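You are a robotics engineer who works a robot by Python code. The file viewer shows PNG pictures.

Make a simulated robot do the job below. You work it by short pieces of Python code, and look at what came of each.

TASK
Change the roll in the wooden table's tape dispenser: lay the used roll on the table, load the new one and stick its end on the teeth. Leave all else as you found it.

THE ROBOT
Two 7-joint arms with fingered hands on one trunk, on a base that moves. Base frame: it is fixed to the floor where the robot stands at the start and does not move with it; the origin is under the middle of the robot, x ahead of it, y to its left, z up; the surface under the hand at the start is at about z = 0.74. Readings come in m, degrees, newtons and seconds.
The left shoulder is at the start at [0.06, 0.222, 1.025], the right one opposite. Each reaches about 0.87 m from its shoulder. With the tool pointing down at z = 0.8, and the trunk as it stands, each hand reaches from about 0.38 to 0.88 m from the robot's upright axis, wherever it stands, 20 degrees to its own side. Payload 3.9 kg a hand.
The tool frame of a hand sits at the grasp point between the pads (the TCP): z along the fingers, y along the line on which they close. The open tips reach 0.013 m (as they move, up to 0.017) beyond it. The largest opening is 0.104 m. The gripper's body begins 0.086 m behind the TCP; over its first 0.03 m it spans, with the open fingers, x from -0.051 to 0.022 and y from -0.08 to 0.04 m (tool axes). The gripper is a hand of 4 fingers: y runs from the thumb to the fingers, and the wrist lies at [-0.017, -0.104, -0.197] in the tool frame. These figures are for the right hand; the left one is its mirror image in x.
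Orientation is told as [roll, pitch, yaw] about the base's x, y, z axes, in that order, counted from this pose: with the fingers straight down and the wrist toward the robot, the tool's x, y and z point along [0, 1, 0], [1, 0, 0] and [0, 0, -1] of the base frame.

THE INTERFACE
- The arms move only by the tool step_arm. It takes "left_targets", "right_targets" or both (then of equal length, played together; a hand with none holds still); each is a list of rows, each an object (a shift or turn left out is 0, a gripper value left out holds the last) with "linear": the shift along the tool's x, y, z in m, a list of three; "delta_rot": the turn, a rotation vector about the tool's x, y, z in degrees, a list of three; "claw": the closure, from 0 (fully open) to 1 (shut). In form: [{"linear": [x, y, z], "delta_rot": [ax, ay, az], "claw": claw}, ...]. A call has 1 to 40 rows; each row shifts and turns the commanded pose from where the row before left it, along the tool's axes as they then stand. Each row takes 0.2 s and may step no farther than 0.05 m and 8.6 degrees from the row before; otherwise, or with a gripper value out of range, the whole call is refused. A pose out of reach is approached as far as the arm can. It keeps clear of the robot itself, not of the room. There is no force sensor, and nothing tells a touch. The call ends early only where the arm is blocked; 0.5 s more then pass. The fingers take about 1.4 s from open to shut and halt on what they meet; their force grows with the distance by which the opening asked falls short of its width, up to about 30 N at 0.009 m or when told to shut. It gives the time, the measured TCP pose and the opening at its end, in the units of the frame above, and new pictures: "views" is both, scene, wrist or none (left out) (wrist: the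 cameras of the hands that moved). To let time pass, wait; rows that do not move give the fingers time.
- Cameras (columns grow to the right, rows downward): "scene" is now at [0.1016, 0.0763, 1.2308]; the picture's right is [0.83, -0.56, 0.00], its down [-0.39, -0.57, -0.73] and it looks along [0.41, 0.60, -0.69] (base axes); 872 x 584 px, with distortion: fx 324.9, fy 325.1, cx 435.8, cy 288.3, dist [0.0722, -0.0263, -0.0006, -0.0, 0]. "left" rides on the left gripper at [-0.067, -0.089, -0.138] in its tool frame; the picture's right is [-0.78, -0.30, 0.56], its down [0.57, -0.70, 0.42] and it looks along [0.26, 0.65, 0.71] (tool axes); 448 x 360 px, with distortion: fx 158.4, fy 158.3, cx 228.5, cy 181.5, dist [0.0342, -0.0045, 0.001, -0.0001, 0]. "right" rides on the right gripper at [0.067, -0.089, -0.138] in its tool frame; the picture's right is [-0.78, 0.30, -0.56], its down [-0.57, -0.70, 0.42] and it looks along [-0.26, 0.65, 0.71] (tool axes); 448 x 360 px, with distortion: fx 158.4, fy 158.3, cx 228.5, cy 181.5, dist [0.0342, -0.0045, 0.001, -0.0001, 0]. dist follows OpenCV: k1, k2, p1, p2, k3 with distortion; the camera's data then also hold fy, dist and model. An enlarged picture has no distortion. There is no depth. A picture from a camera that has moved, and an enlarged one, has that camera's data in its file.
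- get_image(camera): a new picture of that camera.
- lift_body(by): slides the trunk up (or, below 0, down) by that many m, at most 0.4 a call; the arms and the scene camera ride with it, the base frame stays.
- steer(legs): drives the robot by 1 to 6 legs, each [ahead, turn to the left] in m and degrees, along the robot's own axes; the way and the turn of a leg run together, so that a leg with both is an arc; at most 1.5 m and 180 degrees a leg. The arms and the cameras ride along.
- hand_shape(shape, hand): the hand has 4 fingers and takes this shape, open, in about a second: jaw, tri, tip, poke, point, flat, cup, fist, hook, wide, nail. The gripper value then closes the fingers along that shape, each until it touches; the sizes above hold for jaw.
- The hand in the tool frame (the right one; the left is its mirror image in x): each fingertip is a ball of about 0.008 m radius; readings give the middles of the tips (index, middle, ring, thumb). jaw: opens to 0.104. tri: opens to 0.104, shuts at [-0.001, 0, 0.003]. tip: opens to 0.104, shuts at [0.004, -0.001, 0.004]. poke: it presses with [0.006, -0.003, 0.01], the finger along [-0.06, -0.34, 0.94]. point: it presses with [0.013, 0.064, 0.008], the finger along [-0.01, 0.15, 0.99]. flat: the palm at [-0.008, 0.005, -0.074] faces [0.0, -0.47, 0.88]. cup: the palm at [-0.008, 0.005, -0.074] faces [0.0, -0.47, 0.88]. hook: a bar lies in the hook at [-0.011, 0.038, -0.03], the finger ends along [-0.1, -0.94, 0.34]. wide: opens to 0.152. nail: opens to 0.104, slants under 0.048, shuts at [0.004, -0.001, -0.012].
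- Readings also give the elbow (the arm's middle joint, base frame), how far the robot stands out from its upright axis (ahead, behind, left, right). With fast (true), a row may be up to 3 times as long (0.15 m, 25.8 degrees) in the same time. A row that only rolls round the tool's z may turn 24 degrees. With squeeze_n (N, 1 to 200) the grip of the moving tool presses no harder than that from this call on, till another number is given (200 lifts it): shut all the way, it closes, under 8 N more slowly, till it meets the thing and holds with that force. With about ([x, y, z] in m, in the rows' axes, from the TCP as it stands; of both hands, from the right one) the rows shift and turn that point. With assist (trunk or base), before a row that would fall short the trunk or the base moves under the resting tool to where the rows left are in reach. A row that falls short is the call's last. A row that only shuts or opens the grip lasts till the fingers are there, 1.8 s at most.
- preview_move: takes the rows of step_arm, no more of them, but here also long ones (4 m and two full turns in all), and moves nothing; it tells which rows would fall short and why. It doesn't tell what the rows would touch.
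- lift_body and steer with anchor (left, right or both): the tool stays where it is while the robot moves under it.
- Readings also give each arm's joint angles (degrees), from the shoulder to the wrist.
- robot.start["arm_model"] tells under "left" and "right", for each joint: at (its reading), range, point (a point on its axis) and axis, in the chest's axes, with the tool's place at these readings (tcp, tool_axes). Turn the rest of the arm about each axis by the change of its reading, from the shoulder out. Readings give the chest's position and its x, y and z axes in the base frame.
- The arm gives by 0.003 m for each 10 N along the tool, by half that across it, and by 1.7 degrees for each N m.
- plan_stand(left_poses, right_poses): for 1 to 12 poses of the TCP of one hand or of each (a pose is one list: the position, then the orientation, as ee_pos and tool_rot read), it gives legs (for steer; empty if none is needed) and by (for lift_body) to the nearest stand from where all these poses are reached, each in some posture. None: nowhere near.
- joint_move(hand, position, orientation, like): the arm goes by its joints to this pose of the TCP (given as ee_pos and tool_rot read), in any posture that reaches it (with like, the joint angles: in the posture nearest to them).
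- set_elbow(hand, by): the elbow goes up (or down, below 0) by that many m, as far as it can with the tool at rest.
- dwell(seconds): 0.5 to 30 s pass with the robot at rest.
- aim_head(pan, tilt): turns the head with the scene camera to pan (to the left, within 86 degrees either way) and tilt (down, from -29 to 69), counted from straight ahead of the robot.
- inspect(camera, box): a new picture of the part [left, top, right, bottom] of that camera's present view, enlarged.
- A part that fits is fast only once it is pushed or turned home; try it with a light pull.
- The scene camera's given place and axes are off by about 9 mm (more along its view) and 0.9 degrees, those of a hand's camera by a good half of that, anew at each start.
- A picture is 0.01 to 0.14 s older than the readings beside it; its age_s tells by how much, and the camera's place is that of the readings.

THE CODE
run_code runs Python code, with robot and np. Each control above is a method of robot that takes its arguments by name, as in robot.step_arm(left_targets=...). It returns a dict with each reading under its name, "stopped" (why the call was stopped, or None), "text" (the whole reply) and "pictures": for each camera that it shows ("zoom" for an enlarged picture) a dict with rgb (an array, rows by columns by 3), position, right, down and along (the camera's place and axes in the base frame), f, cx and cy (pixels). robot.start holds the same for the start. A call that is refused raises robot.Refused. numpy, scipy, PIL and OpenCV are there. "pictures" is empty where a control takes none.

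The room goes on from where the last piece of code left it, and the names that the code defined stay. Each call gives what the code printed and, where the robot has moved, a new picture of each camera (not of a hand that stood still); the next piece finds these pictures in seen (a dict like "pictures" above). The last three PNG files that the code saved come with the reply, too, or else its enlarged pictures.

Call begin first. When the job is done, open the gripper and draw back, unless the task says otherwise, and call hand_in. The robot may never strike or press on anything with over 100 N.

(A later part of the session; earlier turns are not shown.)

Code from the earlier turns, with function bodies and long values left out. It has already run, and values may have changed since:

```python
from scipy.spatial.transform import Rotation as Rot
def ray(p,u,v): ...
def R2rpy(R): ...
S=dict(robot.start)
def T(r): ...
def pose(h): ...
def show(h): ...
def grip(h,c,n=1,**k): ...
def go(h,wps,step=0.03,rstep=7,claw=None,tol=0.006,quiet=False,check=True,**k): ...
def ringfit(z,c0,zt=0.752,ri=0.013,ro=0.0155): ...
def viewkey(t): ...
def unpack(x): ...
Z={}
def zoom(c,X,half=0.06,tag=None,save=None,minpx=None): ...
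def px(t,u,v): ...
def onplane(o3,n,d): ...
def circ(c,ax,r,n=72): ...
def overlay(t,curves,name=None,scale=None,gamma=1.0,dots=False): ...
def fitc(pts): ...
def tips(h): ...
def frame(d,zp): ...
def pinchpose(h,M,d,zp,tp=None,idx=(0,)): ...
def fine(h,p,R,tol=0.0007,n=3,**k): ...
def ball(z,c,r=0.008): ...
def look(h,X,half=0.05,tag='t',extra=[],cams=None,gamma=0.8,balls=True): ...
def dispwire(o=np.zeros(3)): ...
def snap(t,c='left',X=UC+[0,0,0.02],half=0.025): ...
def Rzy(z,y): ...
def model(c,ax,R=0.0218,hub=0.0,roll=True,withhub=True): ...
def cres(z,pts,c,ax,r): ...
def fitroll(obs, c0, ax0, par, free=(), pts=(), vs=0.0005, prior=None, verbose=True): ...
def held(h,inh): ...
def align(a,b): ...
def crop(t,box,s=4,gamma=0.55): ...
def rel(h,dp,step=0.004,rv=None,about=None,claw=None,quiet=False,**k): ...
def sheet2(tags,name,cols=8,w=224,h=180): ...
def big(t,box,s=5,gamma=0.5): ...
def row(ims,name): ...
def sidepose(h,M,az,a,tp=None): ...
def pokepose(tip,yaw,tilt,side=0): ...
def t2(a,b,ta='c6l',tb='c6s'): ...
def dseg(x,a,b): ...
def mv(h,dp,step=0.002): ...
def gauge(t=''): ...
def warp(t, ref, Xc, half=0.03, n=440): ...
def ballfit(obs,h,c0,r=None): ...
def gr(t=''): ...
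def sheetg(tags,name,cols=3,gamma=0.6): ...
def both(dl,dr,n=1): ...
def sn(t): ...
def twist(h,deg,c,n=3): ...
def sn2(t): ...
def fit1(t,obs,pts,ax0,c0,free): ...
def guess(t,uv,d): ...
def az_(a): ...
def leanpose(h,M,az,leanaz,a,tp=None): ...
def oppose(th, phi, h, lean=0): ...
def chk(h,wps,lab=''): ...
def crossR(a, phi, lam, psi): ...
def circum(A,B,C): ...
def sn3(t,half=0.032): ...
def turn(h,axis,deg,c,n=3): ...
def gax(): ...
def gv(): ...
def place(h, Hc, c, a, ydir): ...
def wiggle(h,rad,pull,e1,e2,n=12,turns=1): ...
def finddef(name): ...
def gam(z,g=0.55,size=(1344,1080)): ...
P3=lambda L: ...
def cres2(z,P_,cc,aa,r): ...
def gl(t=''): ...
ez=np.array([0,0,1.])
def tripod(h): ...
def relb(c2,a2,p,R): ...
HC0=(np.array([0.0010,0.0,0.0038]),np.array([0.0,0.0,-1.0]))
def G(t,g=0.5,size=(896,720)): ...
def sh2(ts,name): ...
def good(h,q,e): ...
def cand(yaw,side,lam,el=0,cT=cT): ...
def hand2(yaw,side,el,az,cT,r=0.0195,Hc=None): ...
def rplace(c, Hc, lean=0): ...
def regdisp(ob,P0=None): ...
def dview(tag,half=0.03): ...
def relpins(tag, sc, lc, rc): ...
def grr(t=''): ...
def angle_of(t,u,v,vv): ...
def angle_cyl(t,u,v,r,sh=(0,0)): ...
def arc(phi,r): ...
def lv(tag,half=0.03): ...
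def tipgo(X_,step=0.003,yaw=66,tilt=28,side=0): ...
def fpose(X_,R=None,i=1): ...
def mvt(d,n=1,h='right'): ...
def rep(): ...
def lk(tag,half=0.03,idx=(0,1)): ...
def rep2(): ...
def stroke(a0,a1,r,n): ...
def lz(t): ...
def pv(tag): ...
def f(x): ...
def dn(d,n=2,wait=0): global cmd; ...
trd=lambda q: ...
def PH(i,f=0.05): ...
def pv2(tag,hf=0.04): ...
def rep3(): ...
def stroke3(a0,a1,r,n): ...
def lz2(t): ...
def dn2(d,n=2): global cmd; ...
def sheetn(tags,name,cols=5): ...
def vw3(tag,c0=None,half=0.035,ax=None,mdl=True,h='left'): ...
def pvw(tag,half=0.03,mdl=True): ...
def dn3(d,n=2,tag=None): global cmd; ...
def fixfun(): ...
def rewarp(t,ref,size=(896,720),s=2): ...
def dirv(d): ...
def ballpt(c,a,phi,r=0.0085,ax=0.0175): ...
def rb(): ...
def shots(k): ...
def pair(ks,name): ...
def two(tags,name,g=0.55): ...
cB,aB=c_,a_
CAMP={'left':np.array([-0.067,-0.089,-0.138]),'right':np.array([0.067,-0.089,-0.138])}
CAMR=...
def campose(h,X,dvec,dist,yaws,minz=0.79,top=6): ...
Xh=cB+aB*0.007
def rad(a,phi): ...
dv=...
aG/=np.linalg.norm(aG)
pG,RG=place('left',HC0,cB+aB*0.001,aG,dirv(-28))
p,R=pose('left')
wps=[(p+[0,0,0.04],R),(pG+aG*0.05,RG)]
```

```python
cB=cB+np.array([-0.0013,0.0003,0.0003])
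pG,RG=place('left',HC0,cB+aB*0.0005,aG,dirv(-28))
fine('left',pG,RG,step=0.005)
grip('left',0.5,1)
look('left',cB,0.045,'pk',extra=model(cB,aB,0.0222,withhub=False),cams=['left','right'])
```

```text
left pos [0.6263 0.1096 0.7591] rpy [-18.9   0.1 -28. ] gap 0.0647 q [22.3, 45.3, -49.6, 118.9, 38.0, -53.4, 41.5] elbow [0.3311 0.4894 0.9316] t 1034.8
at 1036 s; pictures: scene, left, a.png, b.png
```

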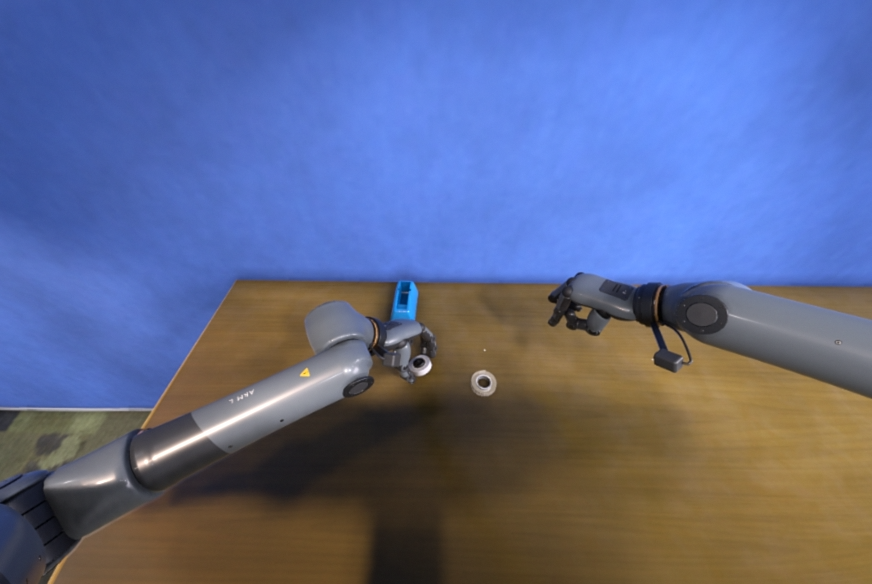

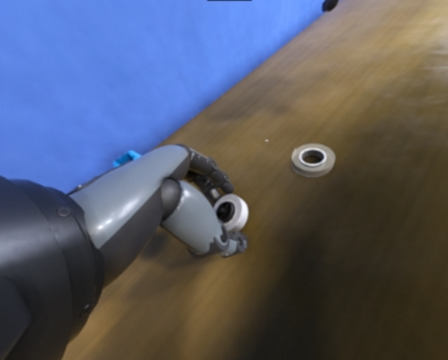

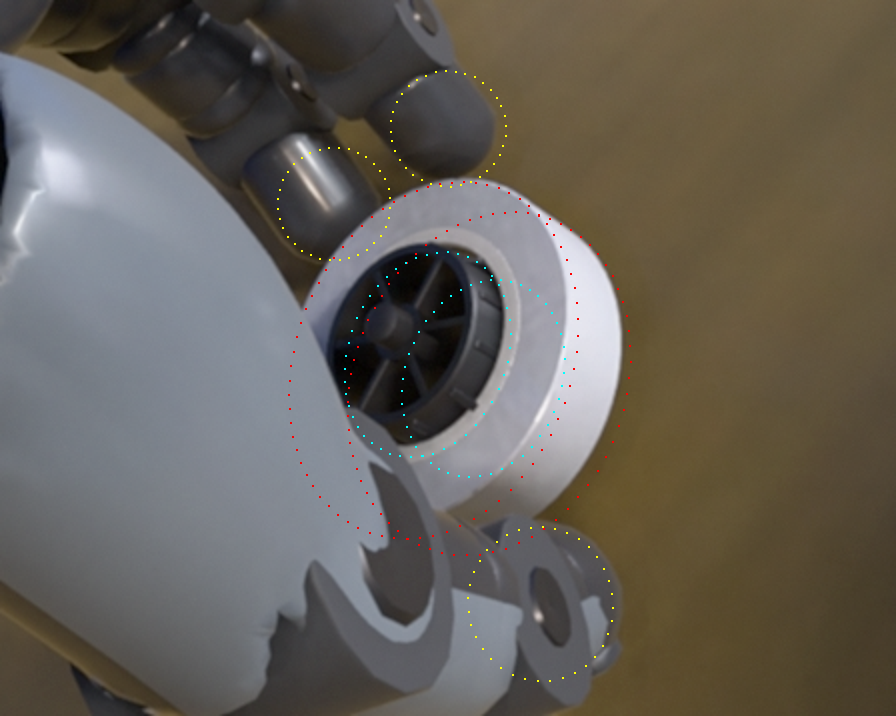

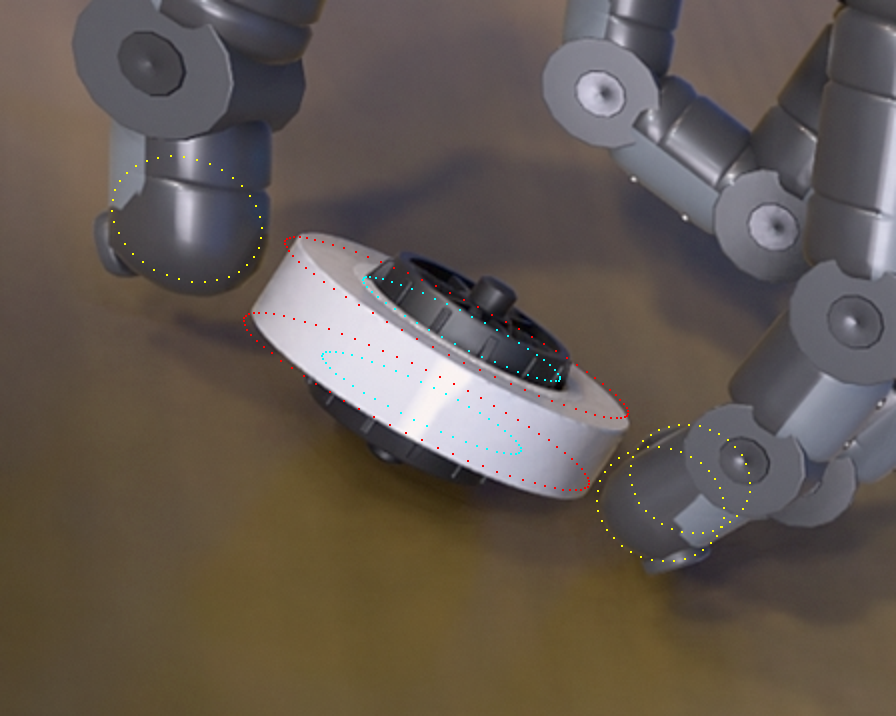

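```python
grip('left',1.0,1,squeeze_n=14)
print(S['left_fingertips'])
rel('left',[0,0,0.006],step=0.002)
c0,a0=held('left',HC0)
look('left',c0,0.045,'pk',extra=model(c0,a0,0.0222,withhub=False),cams=['left','right','scene'])
```

```text
[[-0.009, 0.0269, 0.0044], [0.0114, 0.0271, 0.0043], [0.0301, -0.0072, -0.0557], [-0.0012, -0.0269, 0.0034]]
left pos [0.6254 0.1091 0.764 ] rpy [-18.8   0.1 -28. ] gap 0.0371 q [22.6, 45.6, -49.3, 119.6, 38.4, -54.1, 41.7] elbow [0.3357 0.4875 0.9313] t 1038.0
at 1038 s; pictures: scene, left, a.png, b.png, c.png
```

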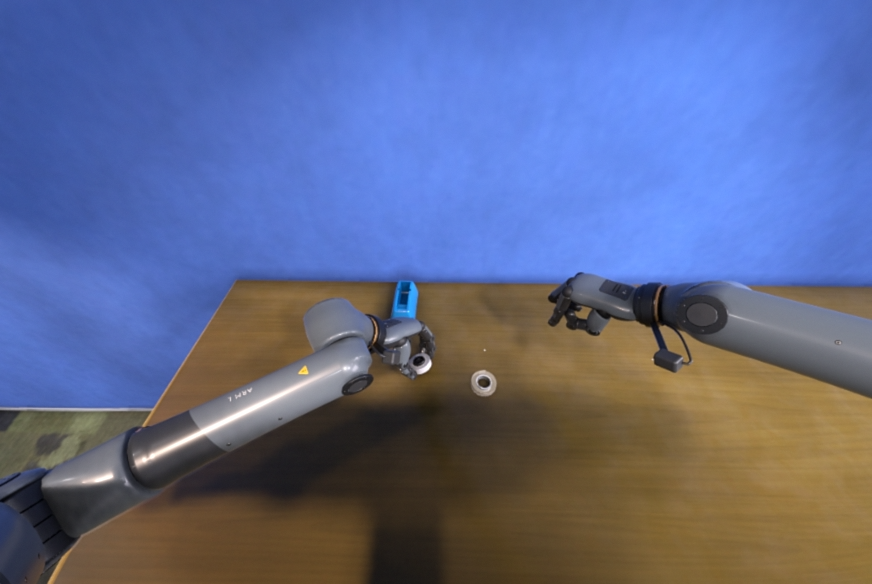

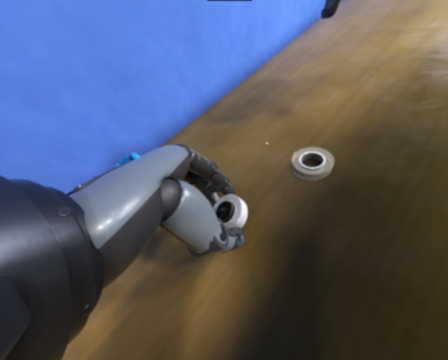

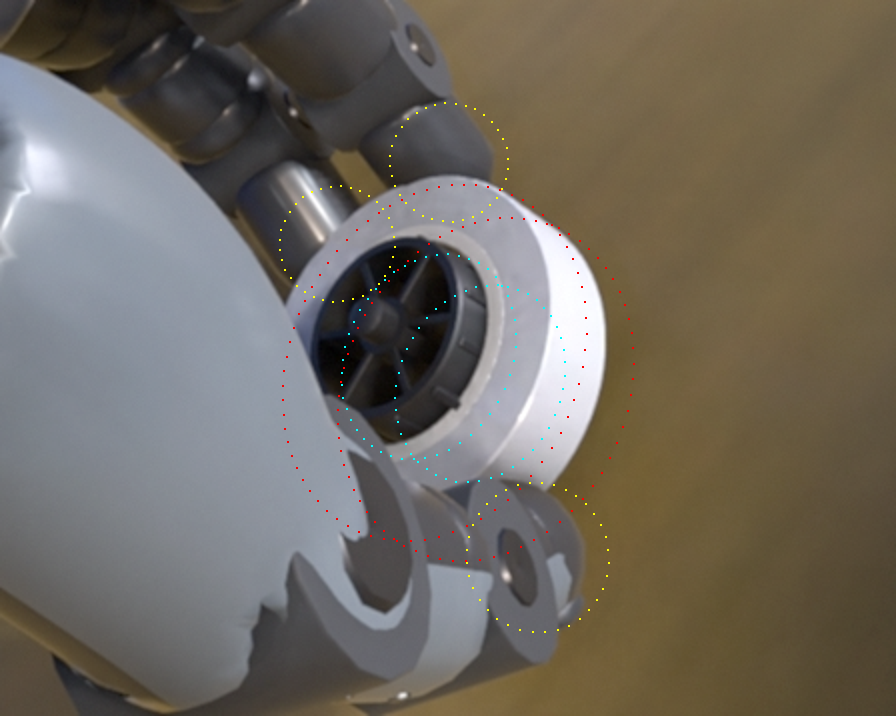

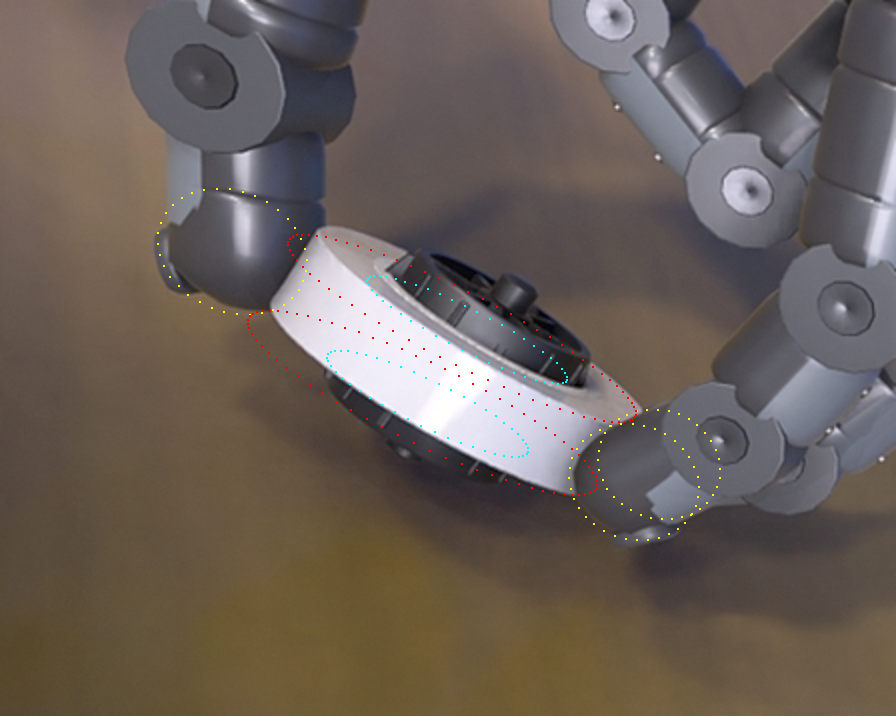

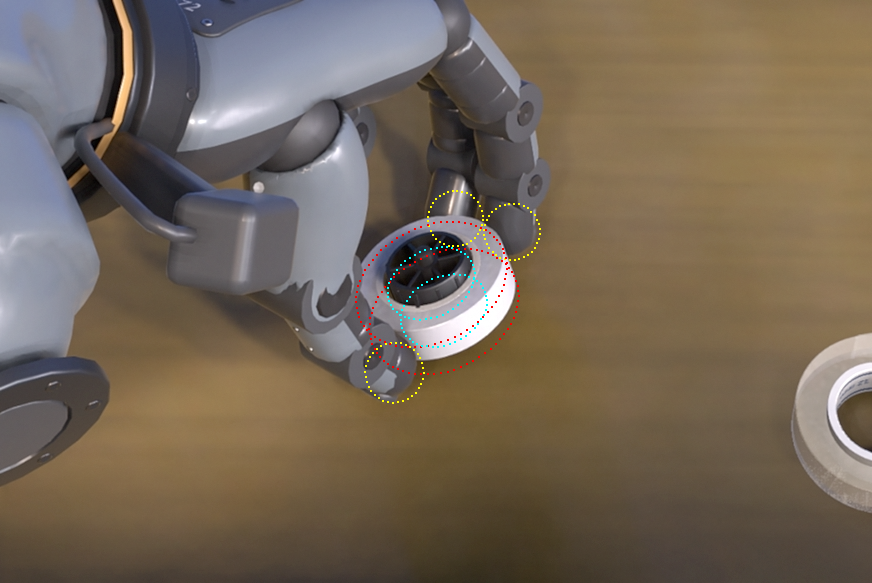

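```python
obs=[('pk_l','0.006','R',[(450,176),(500,190),(540,235),(550,300),(535,380),(490,455),(380,190),(310,265)]),
     ('pk_l','-0.006','R',[(595,280),(604,350),(590,420),(560,475)]),
     ('pk_r','0.006','R',[(320,228),(335,275),(400,330),(480,380),(560,412),(620,420),(635,402)]),
     ('pk_r','-0.006','R',[(272,305),(310,355),(400,425),(490,470),(570,493)])]
c_,a_,p_=fitroll(obs,c0,a0,{'R':0.0222})
pL,RL=pose('left'); HU=(RL.T@(c_-pL),RL.T@a_); print('HU',HU)
# where was the right camera relative to the roll in the earlier close-ups?
for t in ['q0','q1','q2','q3','q5','q6','q7']:
    z=Z[t]; pc=z['R'][0]+z['R'][1]@CAMP['right']; c=z['L'][0]+z['L'][1]@HC0[0]
    print(t,'cam',pc,'cam in L',z['L'][1].T@(pc-c),'roll in cam',CAMR['right']@z['R'][1].T@(c-pc))
z=Z['pk_l']; o,d=ray(*px('pk_l',456,404)); X=o+d*((c_+a_*0.006-o)@a_)/(d@a_); print('sunk rib in L',RL.T@(X-c_-a_*0.006))
RIBL=RL.T@(X-c_-a_*0.006)
```

```text
c [0.6281 0.11   0.76  ] ax [0.2079 0.2643 0.9418] {} rms 2.36 sd [0.62 0.53 0.57 0.39 0.41] {'pk_l': array([ 0.9, -0.4,  0.3]), 'pk_r': array([-0.9,  0.4, -0.3])}
HU (array([0.0032, 0.002 , 0.0031]), array([ 0.0098,  0.0579, -0.9983]))
q0 cam [ 0.6765 -0.1604  0.9344] cam in L [-0.0702  0.0465  0.014 ] roll in cam [-0.0647 -0.0057  0.0557]
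q1 cam [ 0.6742 -0.1616  0.9374] cam in L [-0.0705  0.0264 -0.0099] roll in cam [-0.043   0.0021  0.0625]
q2 cam [ 0.6742 -0.1614  0.9372] cam in L [-0.0697  0.0101 -0.0233] roll in cam [-0.0304  0.0041  0.0674]
q3 cam [ 0.6742 -0.1612  0.9372] cam in L [-0.0619  0.0315 -0.0412] roll in cam [-0.0158  0.0102  0.0782]
q5 cam [ 0.6308 -0.1232  0.8655] cam in L [-0.0002 -0.0006  0.0761] roll in cam [-0.0075 -0.0371  0.066 ]
q6 cam [ 0.6311 -0.1231  0.8656] cam in L [-0.0008  0.0176  0.0636] roll in cam [-0.02   -0.0201  0.0596]
q7 cam [ 0.631  -0.1232  0.8657] cam in L [0.0193 0.0025 0.0777] roll in cam [-0.0224 -0.0488  0.0596]
sunk rib in L [-0.0045 -0.0113 -0.0007]
at 1038 s; pictures: none, as the robot has not moved
```

```python
pR5,RR5=Z['q5']['R']; pL5,RL5=Z['q5']['L']
print(Z['q5']['tipsR'])
wL=[(np.array([0.625,0.11,0.82]),T([-10,-5,-35])),(np.array([0.58,0.10,0.87]),T([0,-35,-65])),(np.array([0.575,0.06,0.90]),RL5)]
wR=[(np.array([0.69,-0.10,0.89]),T([-5,-45,75])),(pR5+[0.01,-0.04,0],RR5),(pR5,RR5)]
chk('left',wL); chk('left',wL+[(np.array([0.59,-0.03,0.91]),RL5),(pL5,RL5)]); chk('right',wR)
go('left',wL,step=0.015,rstep=5)
go('right',wR,step=0.02,rstep=6)
```

```text
[[0.0101, 0.0324, 0.0036], [-0.0109, -0.0031, -0.0461], [-0.0305, -0.0071, -0.0545], [-0.0008, -0.0347, 0.0024]]
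 left [ 43.  69. -80. 122.  33.  29.  22.] err 0.0 elb [0.36 0.55 1.05] maxflex 136.0 min|q6| 10.0
 left [ 49.  46. -76. 110.  37.  16.  20.] err 0.0 elb [0.43 0.46 1.  ] maxflex 136.0 min|q6| 10.0
 right [ 29.  37. -21.  79. 144. -68. -94.] err 0.0 elb [ 0.38 -0.29  0.93] maxflex 114.0 min|q6| 33.0
left pos [0.5768 0.0608 0.9001] rpy [ -0.6 -55.7 -79.6] gap 0.0372 q [54.2, 70.8, -90.7, 124.0, 45.5, 32.0, 13.6] elbow [0.3804 0.5436 1.0839] t 1042.8
right pos [0.7059 0.0355 0.8923] rpy [-12.5 -63.7  97.9] gap 0.0 q [27.2, 33.9, -17.4, 80.6, 138.8, -69.6, -91.4] elbow [ 0.374  -0.2806  0.919 ] t 1046.0
at 1046 s; pictures: scene, right, left
```

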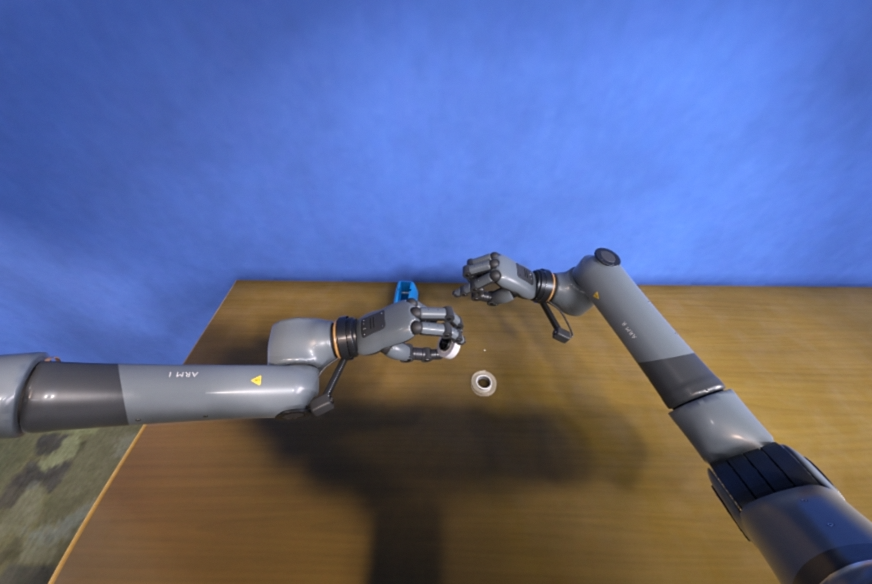

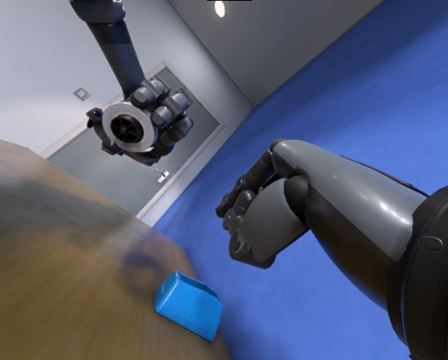

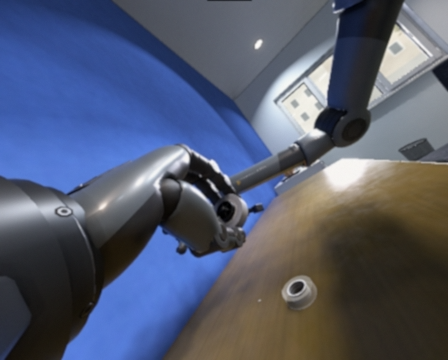

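```python
pR,RR=pose('right'); pc=pR+RR@CAMP['right']
pL,RL=pose('left'); aU=RL@HU[1]
def present(off,dist=0.075):
    # camera at -axis*dist + off (left tool frame) from the roll's centre
    c=pc+aU*dist-RL@np.array(off,float); return c-RL@HU[0]
tg=present([0,0,0],0.08); print(tg)
go('left',[(np.array([0.59,-0.03,0.91]),RL),(tg,RL)],step=0.015)
c0,a0=held('left',HU)
z=zoom('right',c0-a0*0.008,0.019,'U0',minpx=12)
rel('left',-RL@np.array([0.02,0,0])*0+present([0.022,-0.008,0],0.075)-pose('left')[0],step=0.01)
c0,a0=held('left',HU); z=zoom('right',c0-a0*0.008,0.019,'U1',minpx=12)
two(['U0','U1'],'a.png',g=0.5)
```

```text
[ 0.6181 -0.0578  0.9147]
left pos [ 0.6198 -0.0574  0.9137] rpy [ -0.  -55.8 -79.7] gap 0.0372 q [54.2, 48.5, -79.8, 113.2, 54.8, 16.6, 7.1] elbow [0.4378 0.4653 1.0252] t 1048.6
left pos [ 0.5956 -0.0701  0.9202] rpy [  0.1 -55.8 -79.7] gap 0.0372 q [48.6, 46.9, -74.2, 117.7, 58.5, 10.0, -0.2] elbow [0.4284 0.4656 1.0051] t 1050.3
at 1050 s; pictures: scene, left, a.png
```

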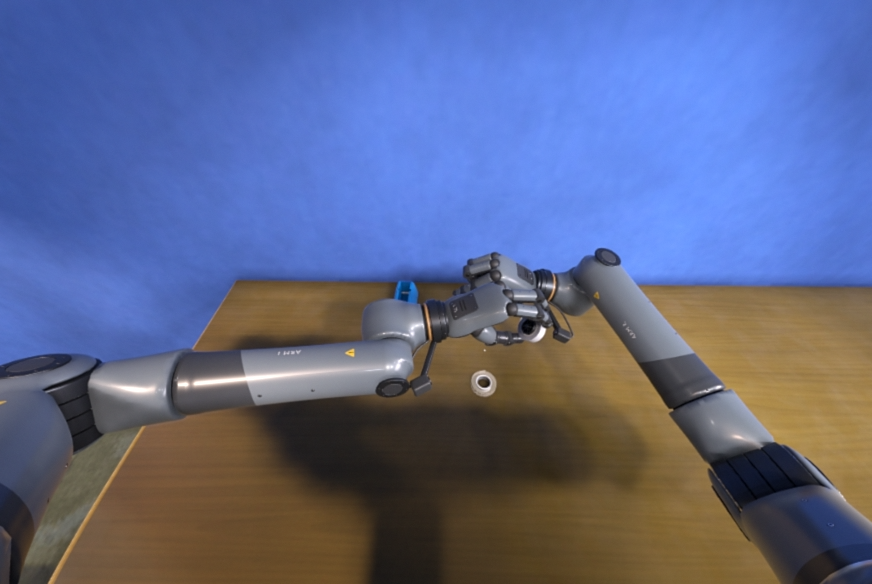

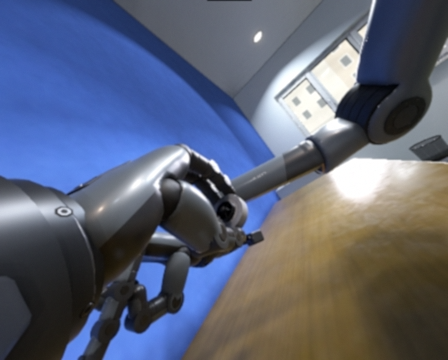

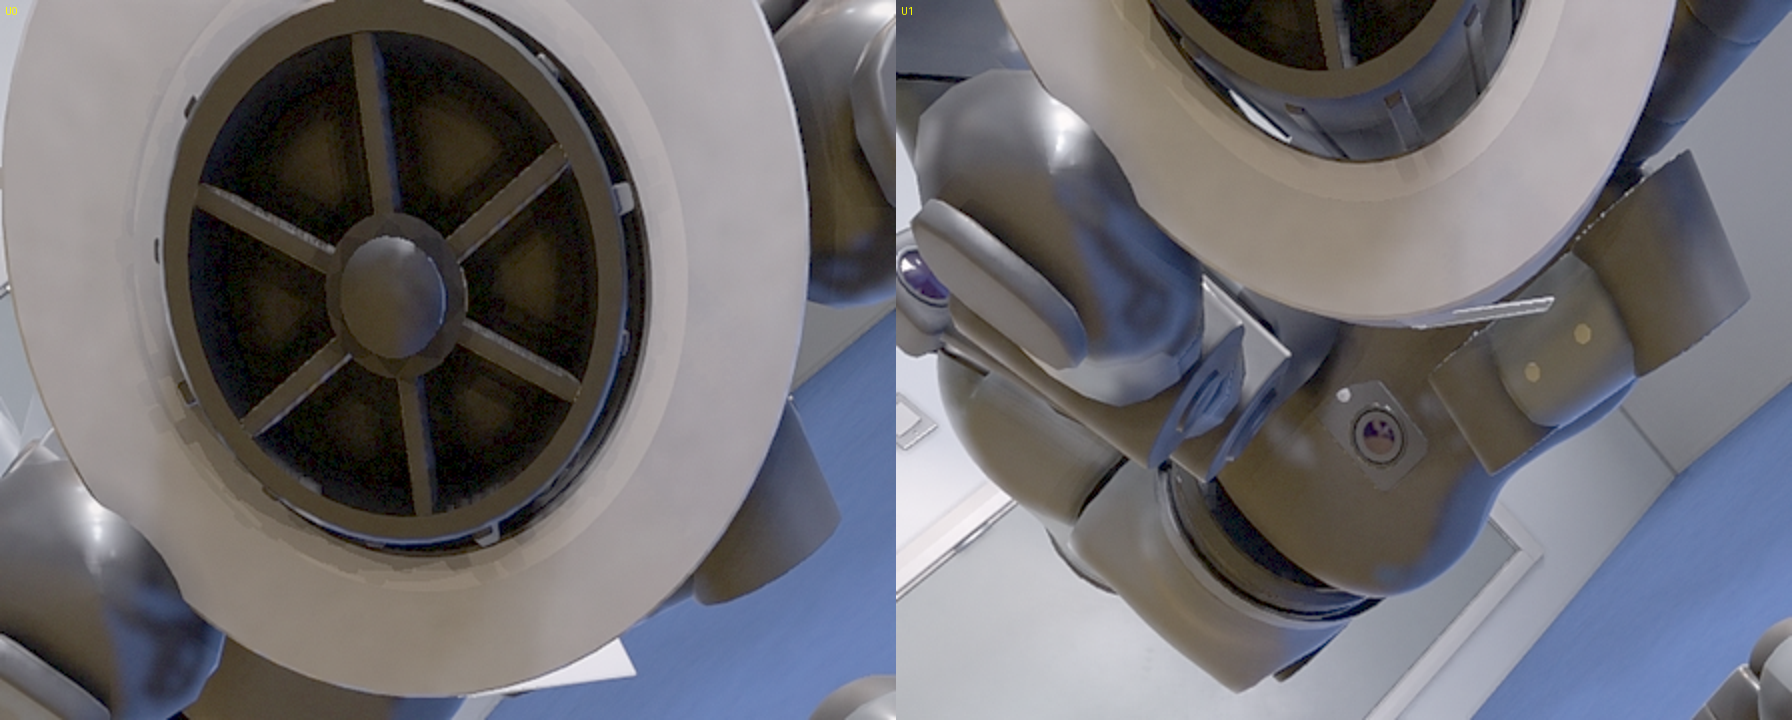

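```python
for tag,off,d in [('U2',[0,0,0],0.10),('U3',[-0.008,0.018,0],0.08),('U4',[-0.012,0.0,0],0.08),('U5',[0.0,-0.016,0],0.09)]:
    go('left',[(present(off,d),RL)],step=0.012,quiet=True)
    c0,a0=held('left',HU); z=zoom('right',c0-a0*0.008,0.02,tag,minpx=12)
two(['U2','U3','U4','U5'],'a.png',g=0.5)
```

```text
at 1054 s; pictures: scene, left, a.png
```

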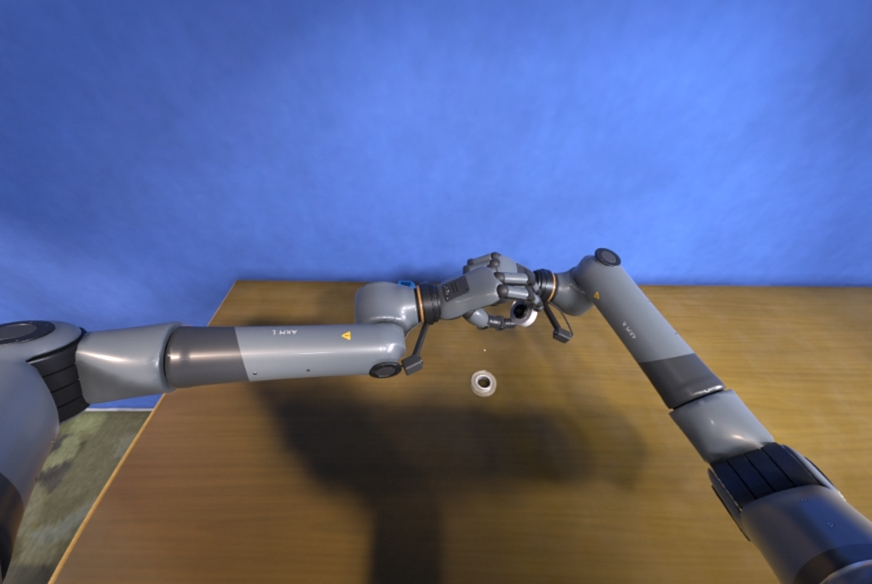

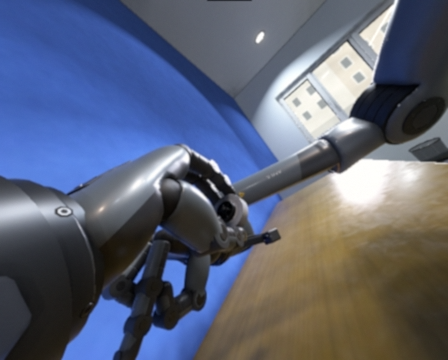

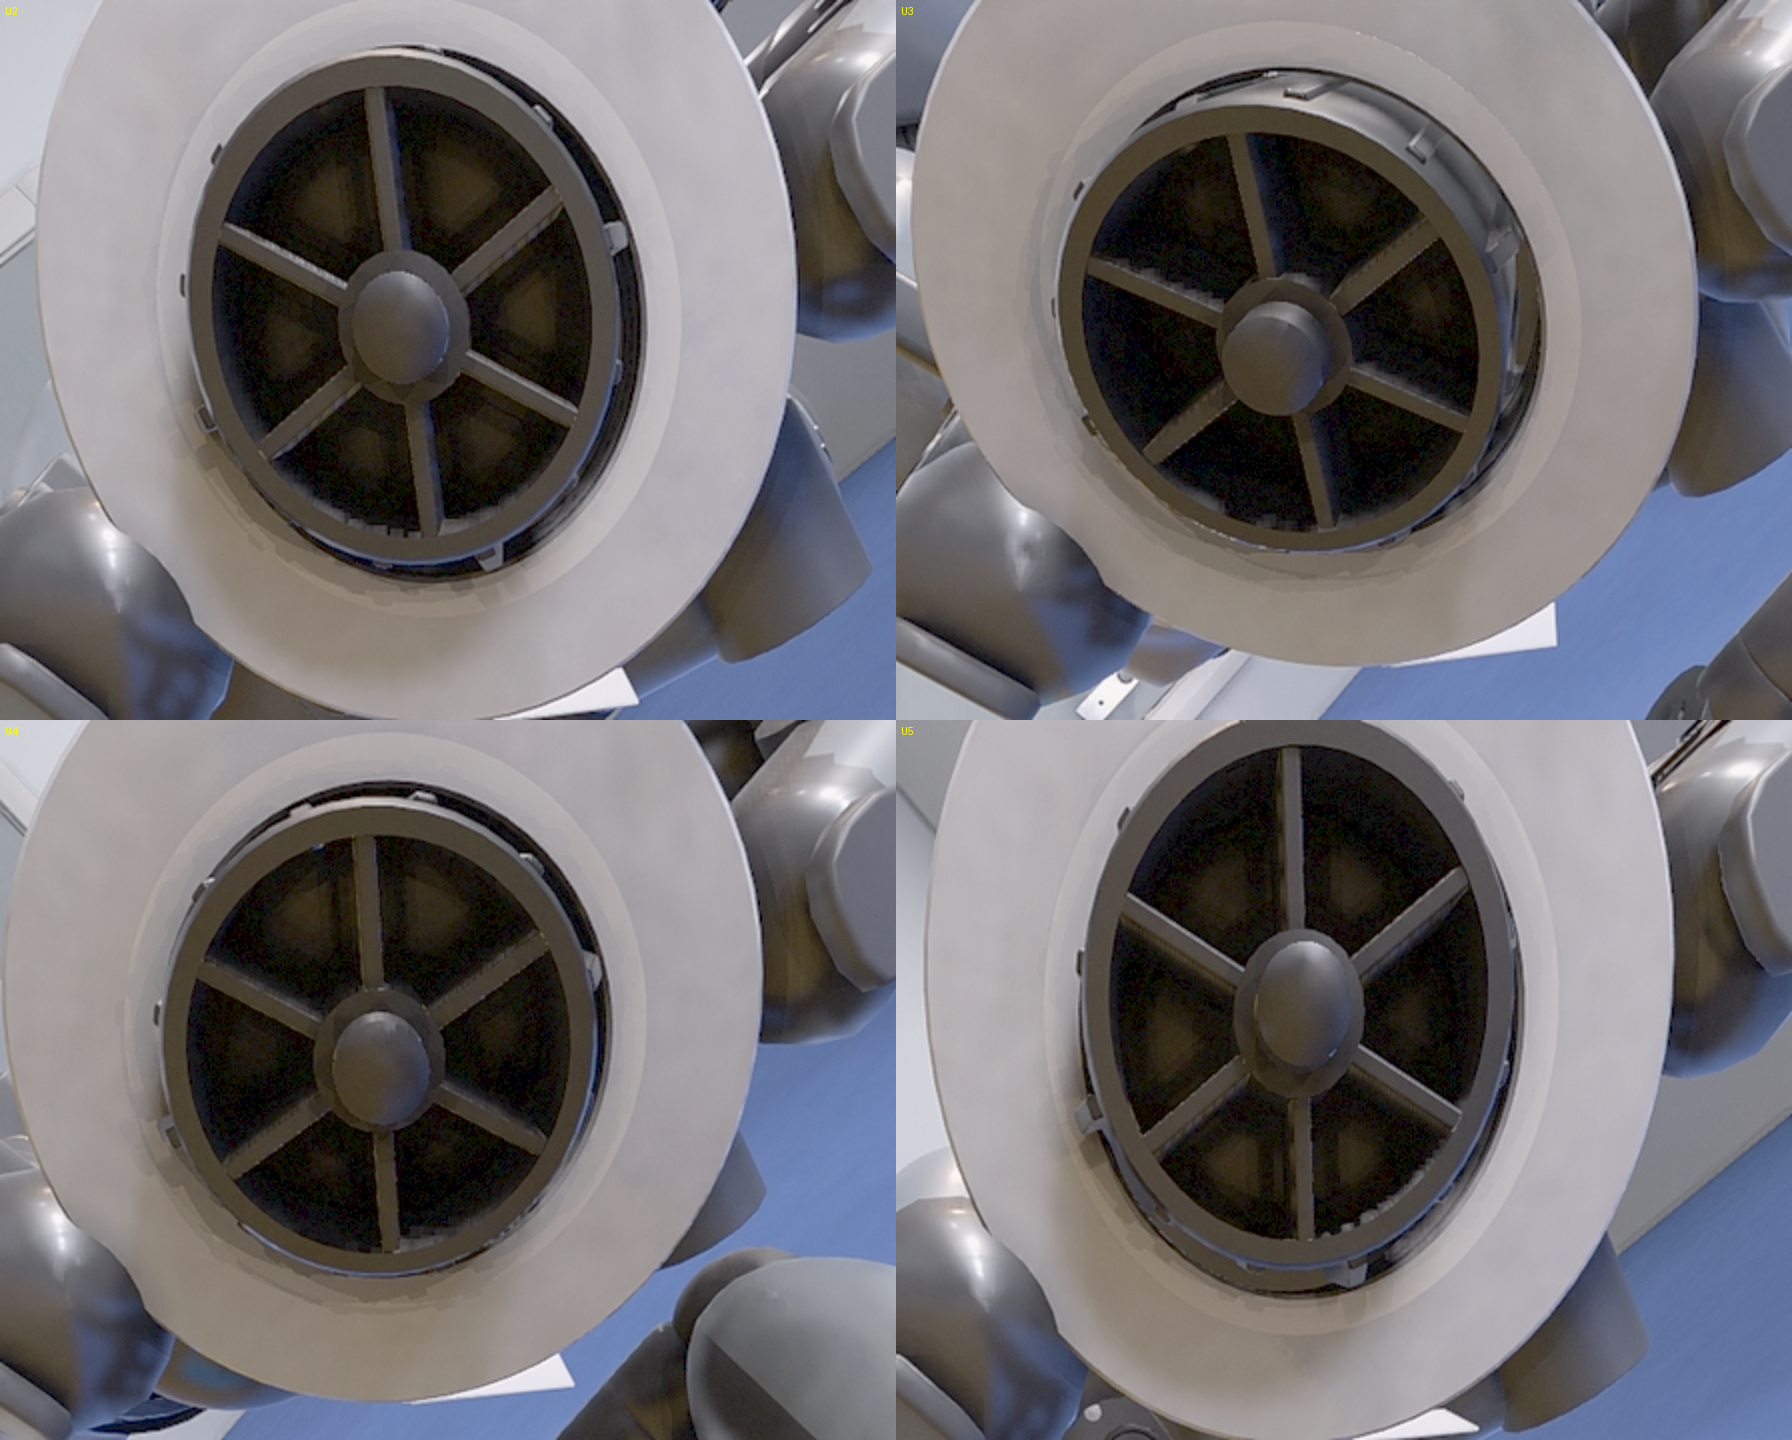

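```python
z=Z['U2']; cU=z['L'][0]+z['L'][1]@HU[0]; aU2=z['L'][1]@HU[1]
def onface(tag,u,v,off):
    z=Z[tag]; c=z['L'][0]+z['L'][1]@HU[0]; a=z['L'][1]@HU[1]
    o,d=ray(*px(tag,u,v*Z[tag]['rgb'].shape[0]*2/720)); X=o+d*((c+a*off-o)@a)/(d@a); return z['L'][1].T@(X-c-a*off)
ctr=onface('U2',402,325,-0.0118)
for nm,uv,off in [('sunk',(205,420),-0.010),('bottom',(490,555),-0.010),('right',(615,237),-0.010),('tabtip',(632,690),-0.006),('tabroot',(490,718),-0.006)]:
    d=onface('U2',*uv,off)-ctr; print(nm,np.round(d*1e3,1),np.degrees(np.arctan2(d[1],d[0])).round())
go('left',[(np.array([0.59,-0.03,0.915]),RL),(np.array([0.575,0.06,0.90]),RL)],step=0.015)
go('right',[(pR5+[0.01,-0.04,0],RR5),(np.array([0.69,-0.10,0.89]),T([-5,-45,75])),(np.array([0.66,-0.12,0.86]),T([0,-22,55]))],step=0.02,rstep=6)
for yw in (15,25,35):
    p_,R_=place('left',HU,[0.60,0.14,0.757],[0,0,1],dirv(yw))
    chk('left',[(np.array([0.58,0.10,0.87]),T([0,-35,-65])),(np.array([0.6,0.14,0.82]),T([0,-10,-25])),(p_+[0,0,0.03],R_),(p_,R_)],str(yw))
```

```text
sunk [ -3.5 -11.7  -0.7] -107.0
bottom [11.8 -3.6 -0.1] -17.0
right [ 4.  11.6  0.7] 71.0
tabtip [24.3 -1.7  0.1] -4.0
tabroot [ 19.8 -10.1  -0.4] -27.0
left pos [0.5739 0.0599 0.9017] rpy [  0.1 -55.8 -80.1] gap 0.0371 q [53.5, 70.8, -90.2, 124.5, 45.6, 31.5, 12.7] elbow [0.3799 0.5461 1.0859] t 1056.7
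right pos [ 0.6613 -0.1201  0.8603] rpy [ -0.1 -21.9  55.2] gap 0.0 q [17.5, 86.8, -31.5, 124.0, 109.5, -23.8, -34.9] elbow [ 0.2764 -0.4231  1.1066] t 1059.7
15 left [ 15.  26. -57. 118. -14. -95.  76.] err 0.0001 elb [0.3  0.4  0.87] maxflex 137.0 min|q6| 9.0
25 left [  15.   21.  -57.  115.  -17. -102.   82.] err 0.0001 elb [0.3  0.38 0.86] maxflex 137.0 min|q6| 9.0
35 left [  16.   16.  -56.  110.  -19. -108.   88.] err 0.0001 elb [0.31 0.35 0.85] maxflex 137.0 min|q6| 9.0
at 1060 s; pictures: scene, right, left
```

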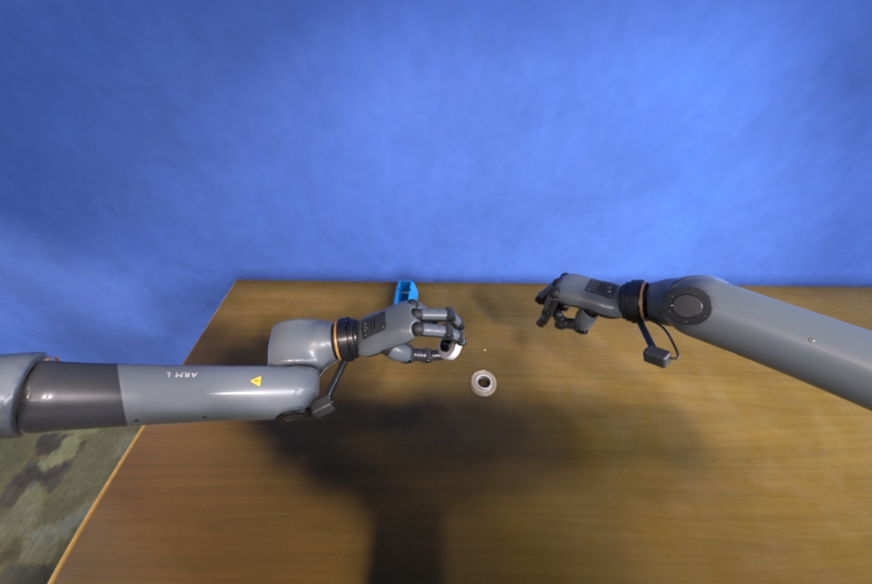

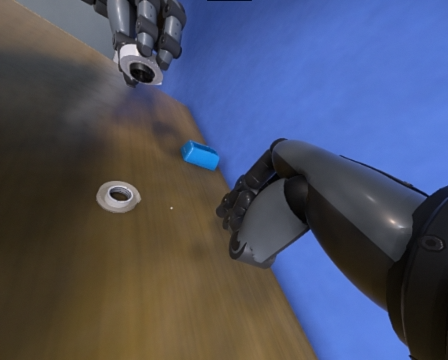

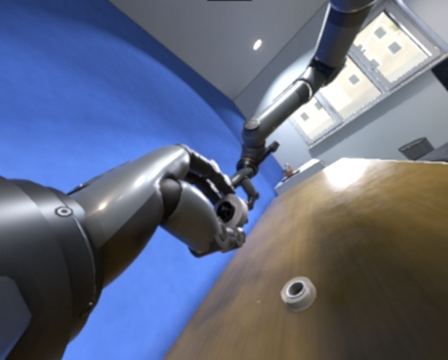

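```python
def tilted(az,t): return np.cos(np.radians(t))*ez+np.sin(np.radians(t))*dirv(az)
print(robot.start['arm_model']['left'].keys() if isinstance(robot.start['arm_model']['left'],dict) else '')
try: print([j['range'] for j in robot.start['arm_model']['left']['joints']])
except Exception as e_: print(e_)
for c in ([0.66,0.14,0.7555],[0.69,0.2,0.7555]):
  for yw in (20,30,40):
    p_,R_=place('left',HU,c,tilted(yw+87,19),dirv(yw))
    w=[(np.array([0.60,0.11,0.87]),T([0,-35,-65])),(np.array([0.64,0.14,0.83]),T([-10,-10,-25])),(p_+[0,0,0.03],R_),(p_,R_)]
    chk('left',w,str(yw))
    p2,R2=place('left',HC0,c,tilted(yw+87,12),dirv(yw-140))
    p3,R3=place('left',HC0,c,tilted(yw+87,12),dirv(yw-70))
    chk('left',w+[(p_+[0,0,0.04],R_),(p3+[0,0,0.04],R3),(p2+[0,0,0.04],R2),(p2,R2)],'   '+str(yw-140)+str(np.round(R2rpy(R2))))
```

```text
dict_keys(['at', 'range', 'point', 'axis', 'slides', 'tcp', 'tool_axes'])
'joints'
20 left [ 16.  32. -52. 116.  -5. -76.  90.] err 0.0 elb [0.31 0.43 0.88] maxflex 133.0 min|q6| 4.0
   -120[   9.   -8. -121.] left [ 48.  45. -54.  90. 108. -70. -85.] err 0.0001 elb [0.43 0.46 1.01] maxflex 133.0 min|q6| 4.0
30 left [ 16.  28. -53. 113. -10. -83.  98.] err 0.0 elb [0.31 0.41 0.87] maxflex 133.0 min|q6| 4.0
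   -110[   9.   -8. -111.] left [ 47.  49. -56.  96. 106. -61. -76.] err 0.0 elb [0.42 0.48 1.01] maxflex 133.0 min|q6| 4.0
40 left [ 17.  23. -53. 110. -15. -91. 104.] err 0.0 elb [0.31 0.39 0.86] maxflex 133.0 min|q6| 4.0
   -100[   9.   -8. -101.] left [ 47.  54. -59. 102. 102. -50. -64.] err 0.0 elb [0.41 0.5  1.02] maxflex 133.0 min|q6| 4.0
20 left [ 15.  39. -45. 115.   2. -69.  87.] err 0.0 elb [0.3  0.47 0.9 ] maxflex 133.0 min|q6| 4.0
   -120[   9.   -8. -121.] left [ 48.  46. -50.  81. 111. -78. -93.] err 0.0001 elb [0.43 0.46 1.01] maxflex 133.0 min|q6| 4.0
30 left [ 16.  35. -47. 113.  -3. -77.  95.] err 0.0 elb [0.31 0.45 0.89] maxflex 133.0 min|q6| 4.0
   -110[   9.   -8. -111.] left [ 45.  50. -50.  87. 109. -68. -84.] err 0.0001 elb [0.42 0.48 1.01] maxflex 133.0 min|q6| 4.0
40 left [ 16.  30. -47. 110.  -9. -85. 101.] err 0.0 elb [0.31 0.42 0.88] maxflex 133.0 min|q6| 4.0
   -100[   9.   -8. -101.] left [ 44.  55. -52.  94. 108. -58. -75.] err 0.0001 elb [0.4  0.5  1.02] maxflex 133.0 min|q6| 4.0
at 1060 s; pictures: none, as the robot has not moved
```

```python
print(robot.start['arm_model']['left']['range'])
cS=np.array([0.67,0.16,0.7555]); yw=28
aS=tilted(yw+87,20)
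p_,R_=place('left',HU,cS,aS,dirv(yw)); print(p_,R2rpy(R_), (p_+np.array(S['left_fingertips'])@R_.T)[:,2])
w=[(np.array([0.60,0.11,0.87]),T([0,-35,-65])),(np.array([0.65,0.15,0.83]),T([-10,-10,-25])),(p_+[0,0,0.03],R_)]
go('left',w,step=0.015,rstep=6)
fine('left',p_+[0,0,0.006],R_,step=0.005)
c0,a0=held('left',HU)
look('left',c0,0.045,'pk',extra=model(c0,a0,0.0222,hub=-0.0008)+[(circ(np.array([c0[0],c0[1],0.74]),ez,0.02),(255,0,255))],cams=['right','scene'])
```

```text
[[-66.0, 170.0], [-23.0, 147.0], [-147.0, 147.0], [2.0, 144.0], [-164.0, 164.0], [-115.0, 115.0], [-172.0, 172.0]]
[0.6691 0.1572 0.7594] [-19.4267  -2.1534  28.7831] [0.7602 0.754  0.8096 0.7555]
left pos [0.6704 0.1576 0.7893] rpy [-19.2  -2.   28.8] gap 0.0371 q [10.7, 22.0, -41.9, 116.3, -11.2, -82.9, 83.7] elbow [0.2841 0.3918 0.8544] t 1064.7
left pos [0.6706 0.1573 0.7665] rpy [-19.3  -2.6  28.7] gap 0.0371 q [9.6, 22.7, -43.4, 113.5, -12.8, -79.0, 85.9] elbow [0.2827 0.393  0.8575] t 1067.5
at 1067 s; pictures: scene, left, a.png, b.png
```

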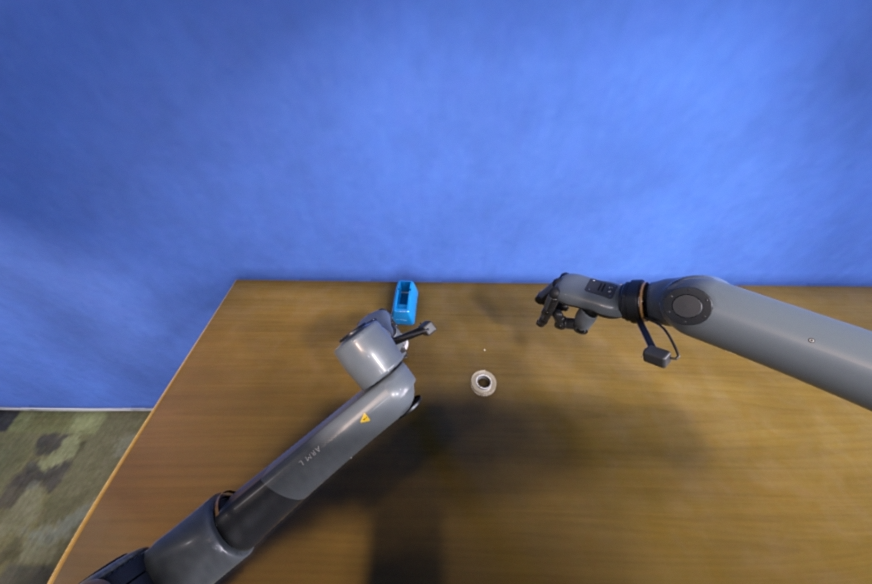

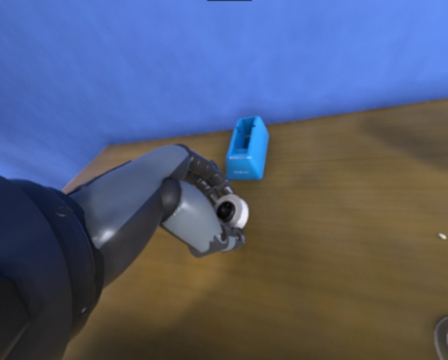

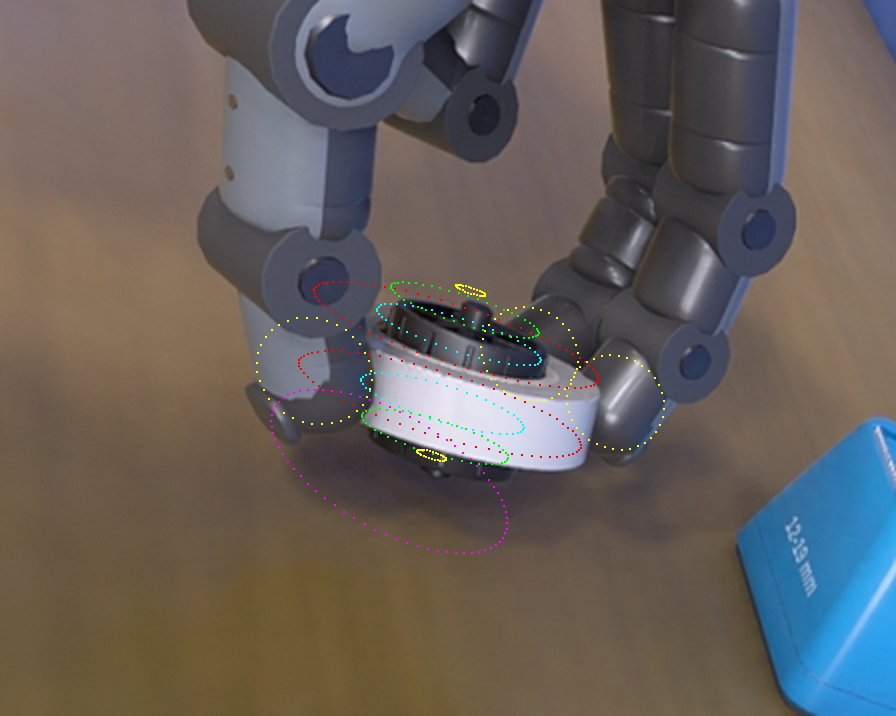

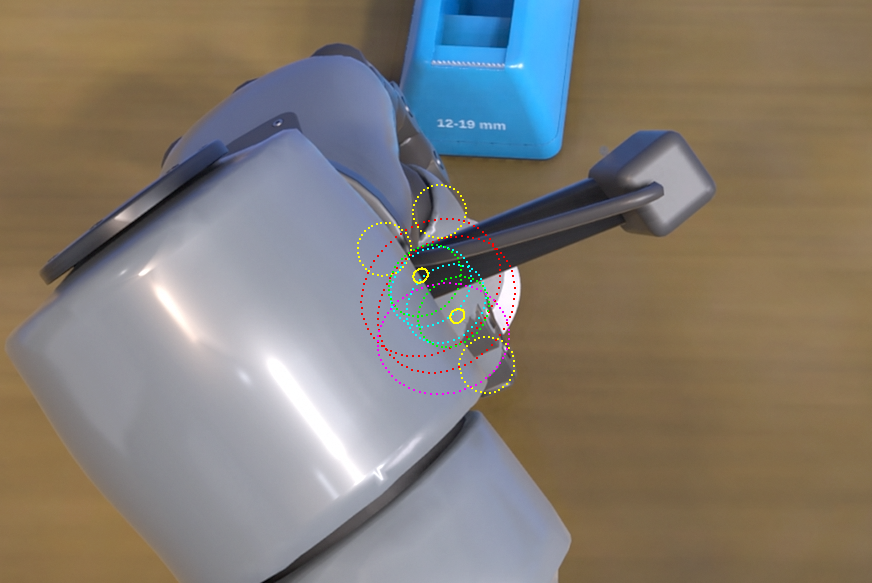

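```python
cS=np.array([0.652,0.168,0.7555])
p_,R_=place('left',HU,cS,aS,dirv(yw))
fine('left',p_+[0,0,0.006],R_,step=0.005)
mvt([0,0,-0.0045],4,'left'); show('left')
c0,a0=held('left',HU)
z=zoom('right',c0,0.04,'pk0',save='a.png')
grip('left',0.52,1,squeeze_n=14); grip('left',0.44,1)
z=zoom('right',c0,0.04,'pk1',save='b.png')
rel('left',aS*0.0+[0,0,0.035],step=0.005)
z=zoom('right',c0,0.04,'pk2',save='c.png')
```

```text
left pos [0.6521 0.1655 0.7656] rpy [-19.4  -2.6  28.8] gap 0.0371 q [6.2, 24.2, -43.7, 117.2, -14.2, -79.2, 85.9] elbow [0.2634 0.4045 0.8541] t 1069.6
left pos [0.6518 0.1646 0.7609] rpy [-19.5  -2.6  28.8] gap 0.0371 q [5.9, 24.2, -43.8, 116.6, -14.5, -78.4, 86.2] elbow [0.2587 0.4028 0.8548] t 1070.7
left pos [0.6511 0.1639 0.7971] rpy [-19.5  -2.6  28.8] gap 0.0567 q [7.8, 23.2, -42.2, 120.7, -12.8, -84.0, 83.5] elbow [0.2708 0.3962 0.8512] t 1074.3
at 1074 s; pictures: scene, left, a.png, b.png, c.png
```

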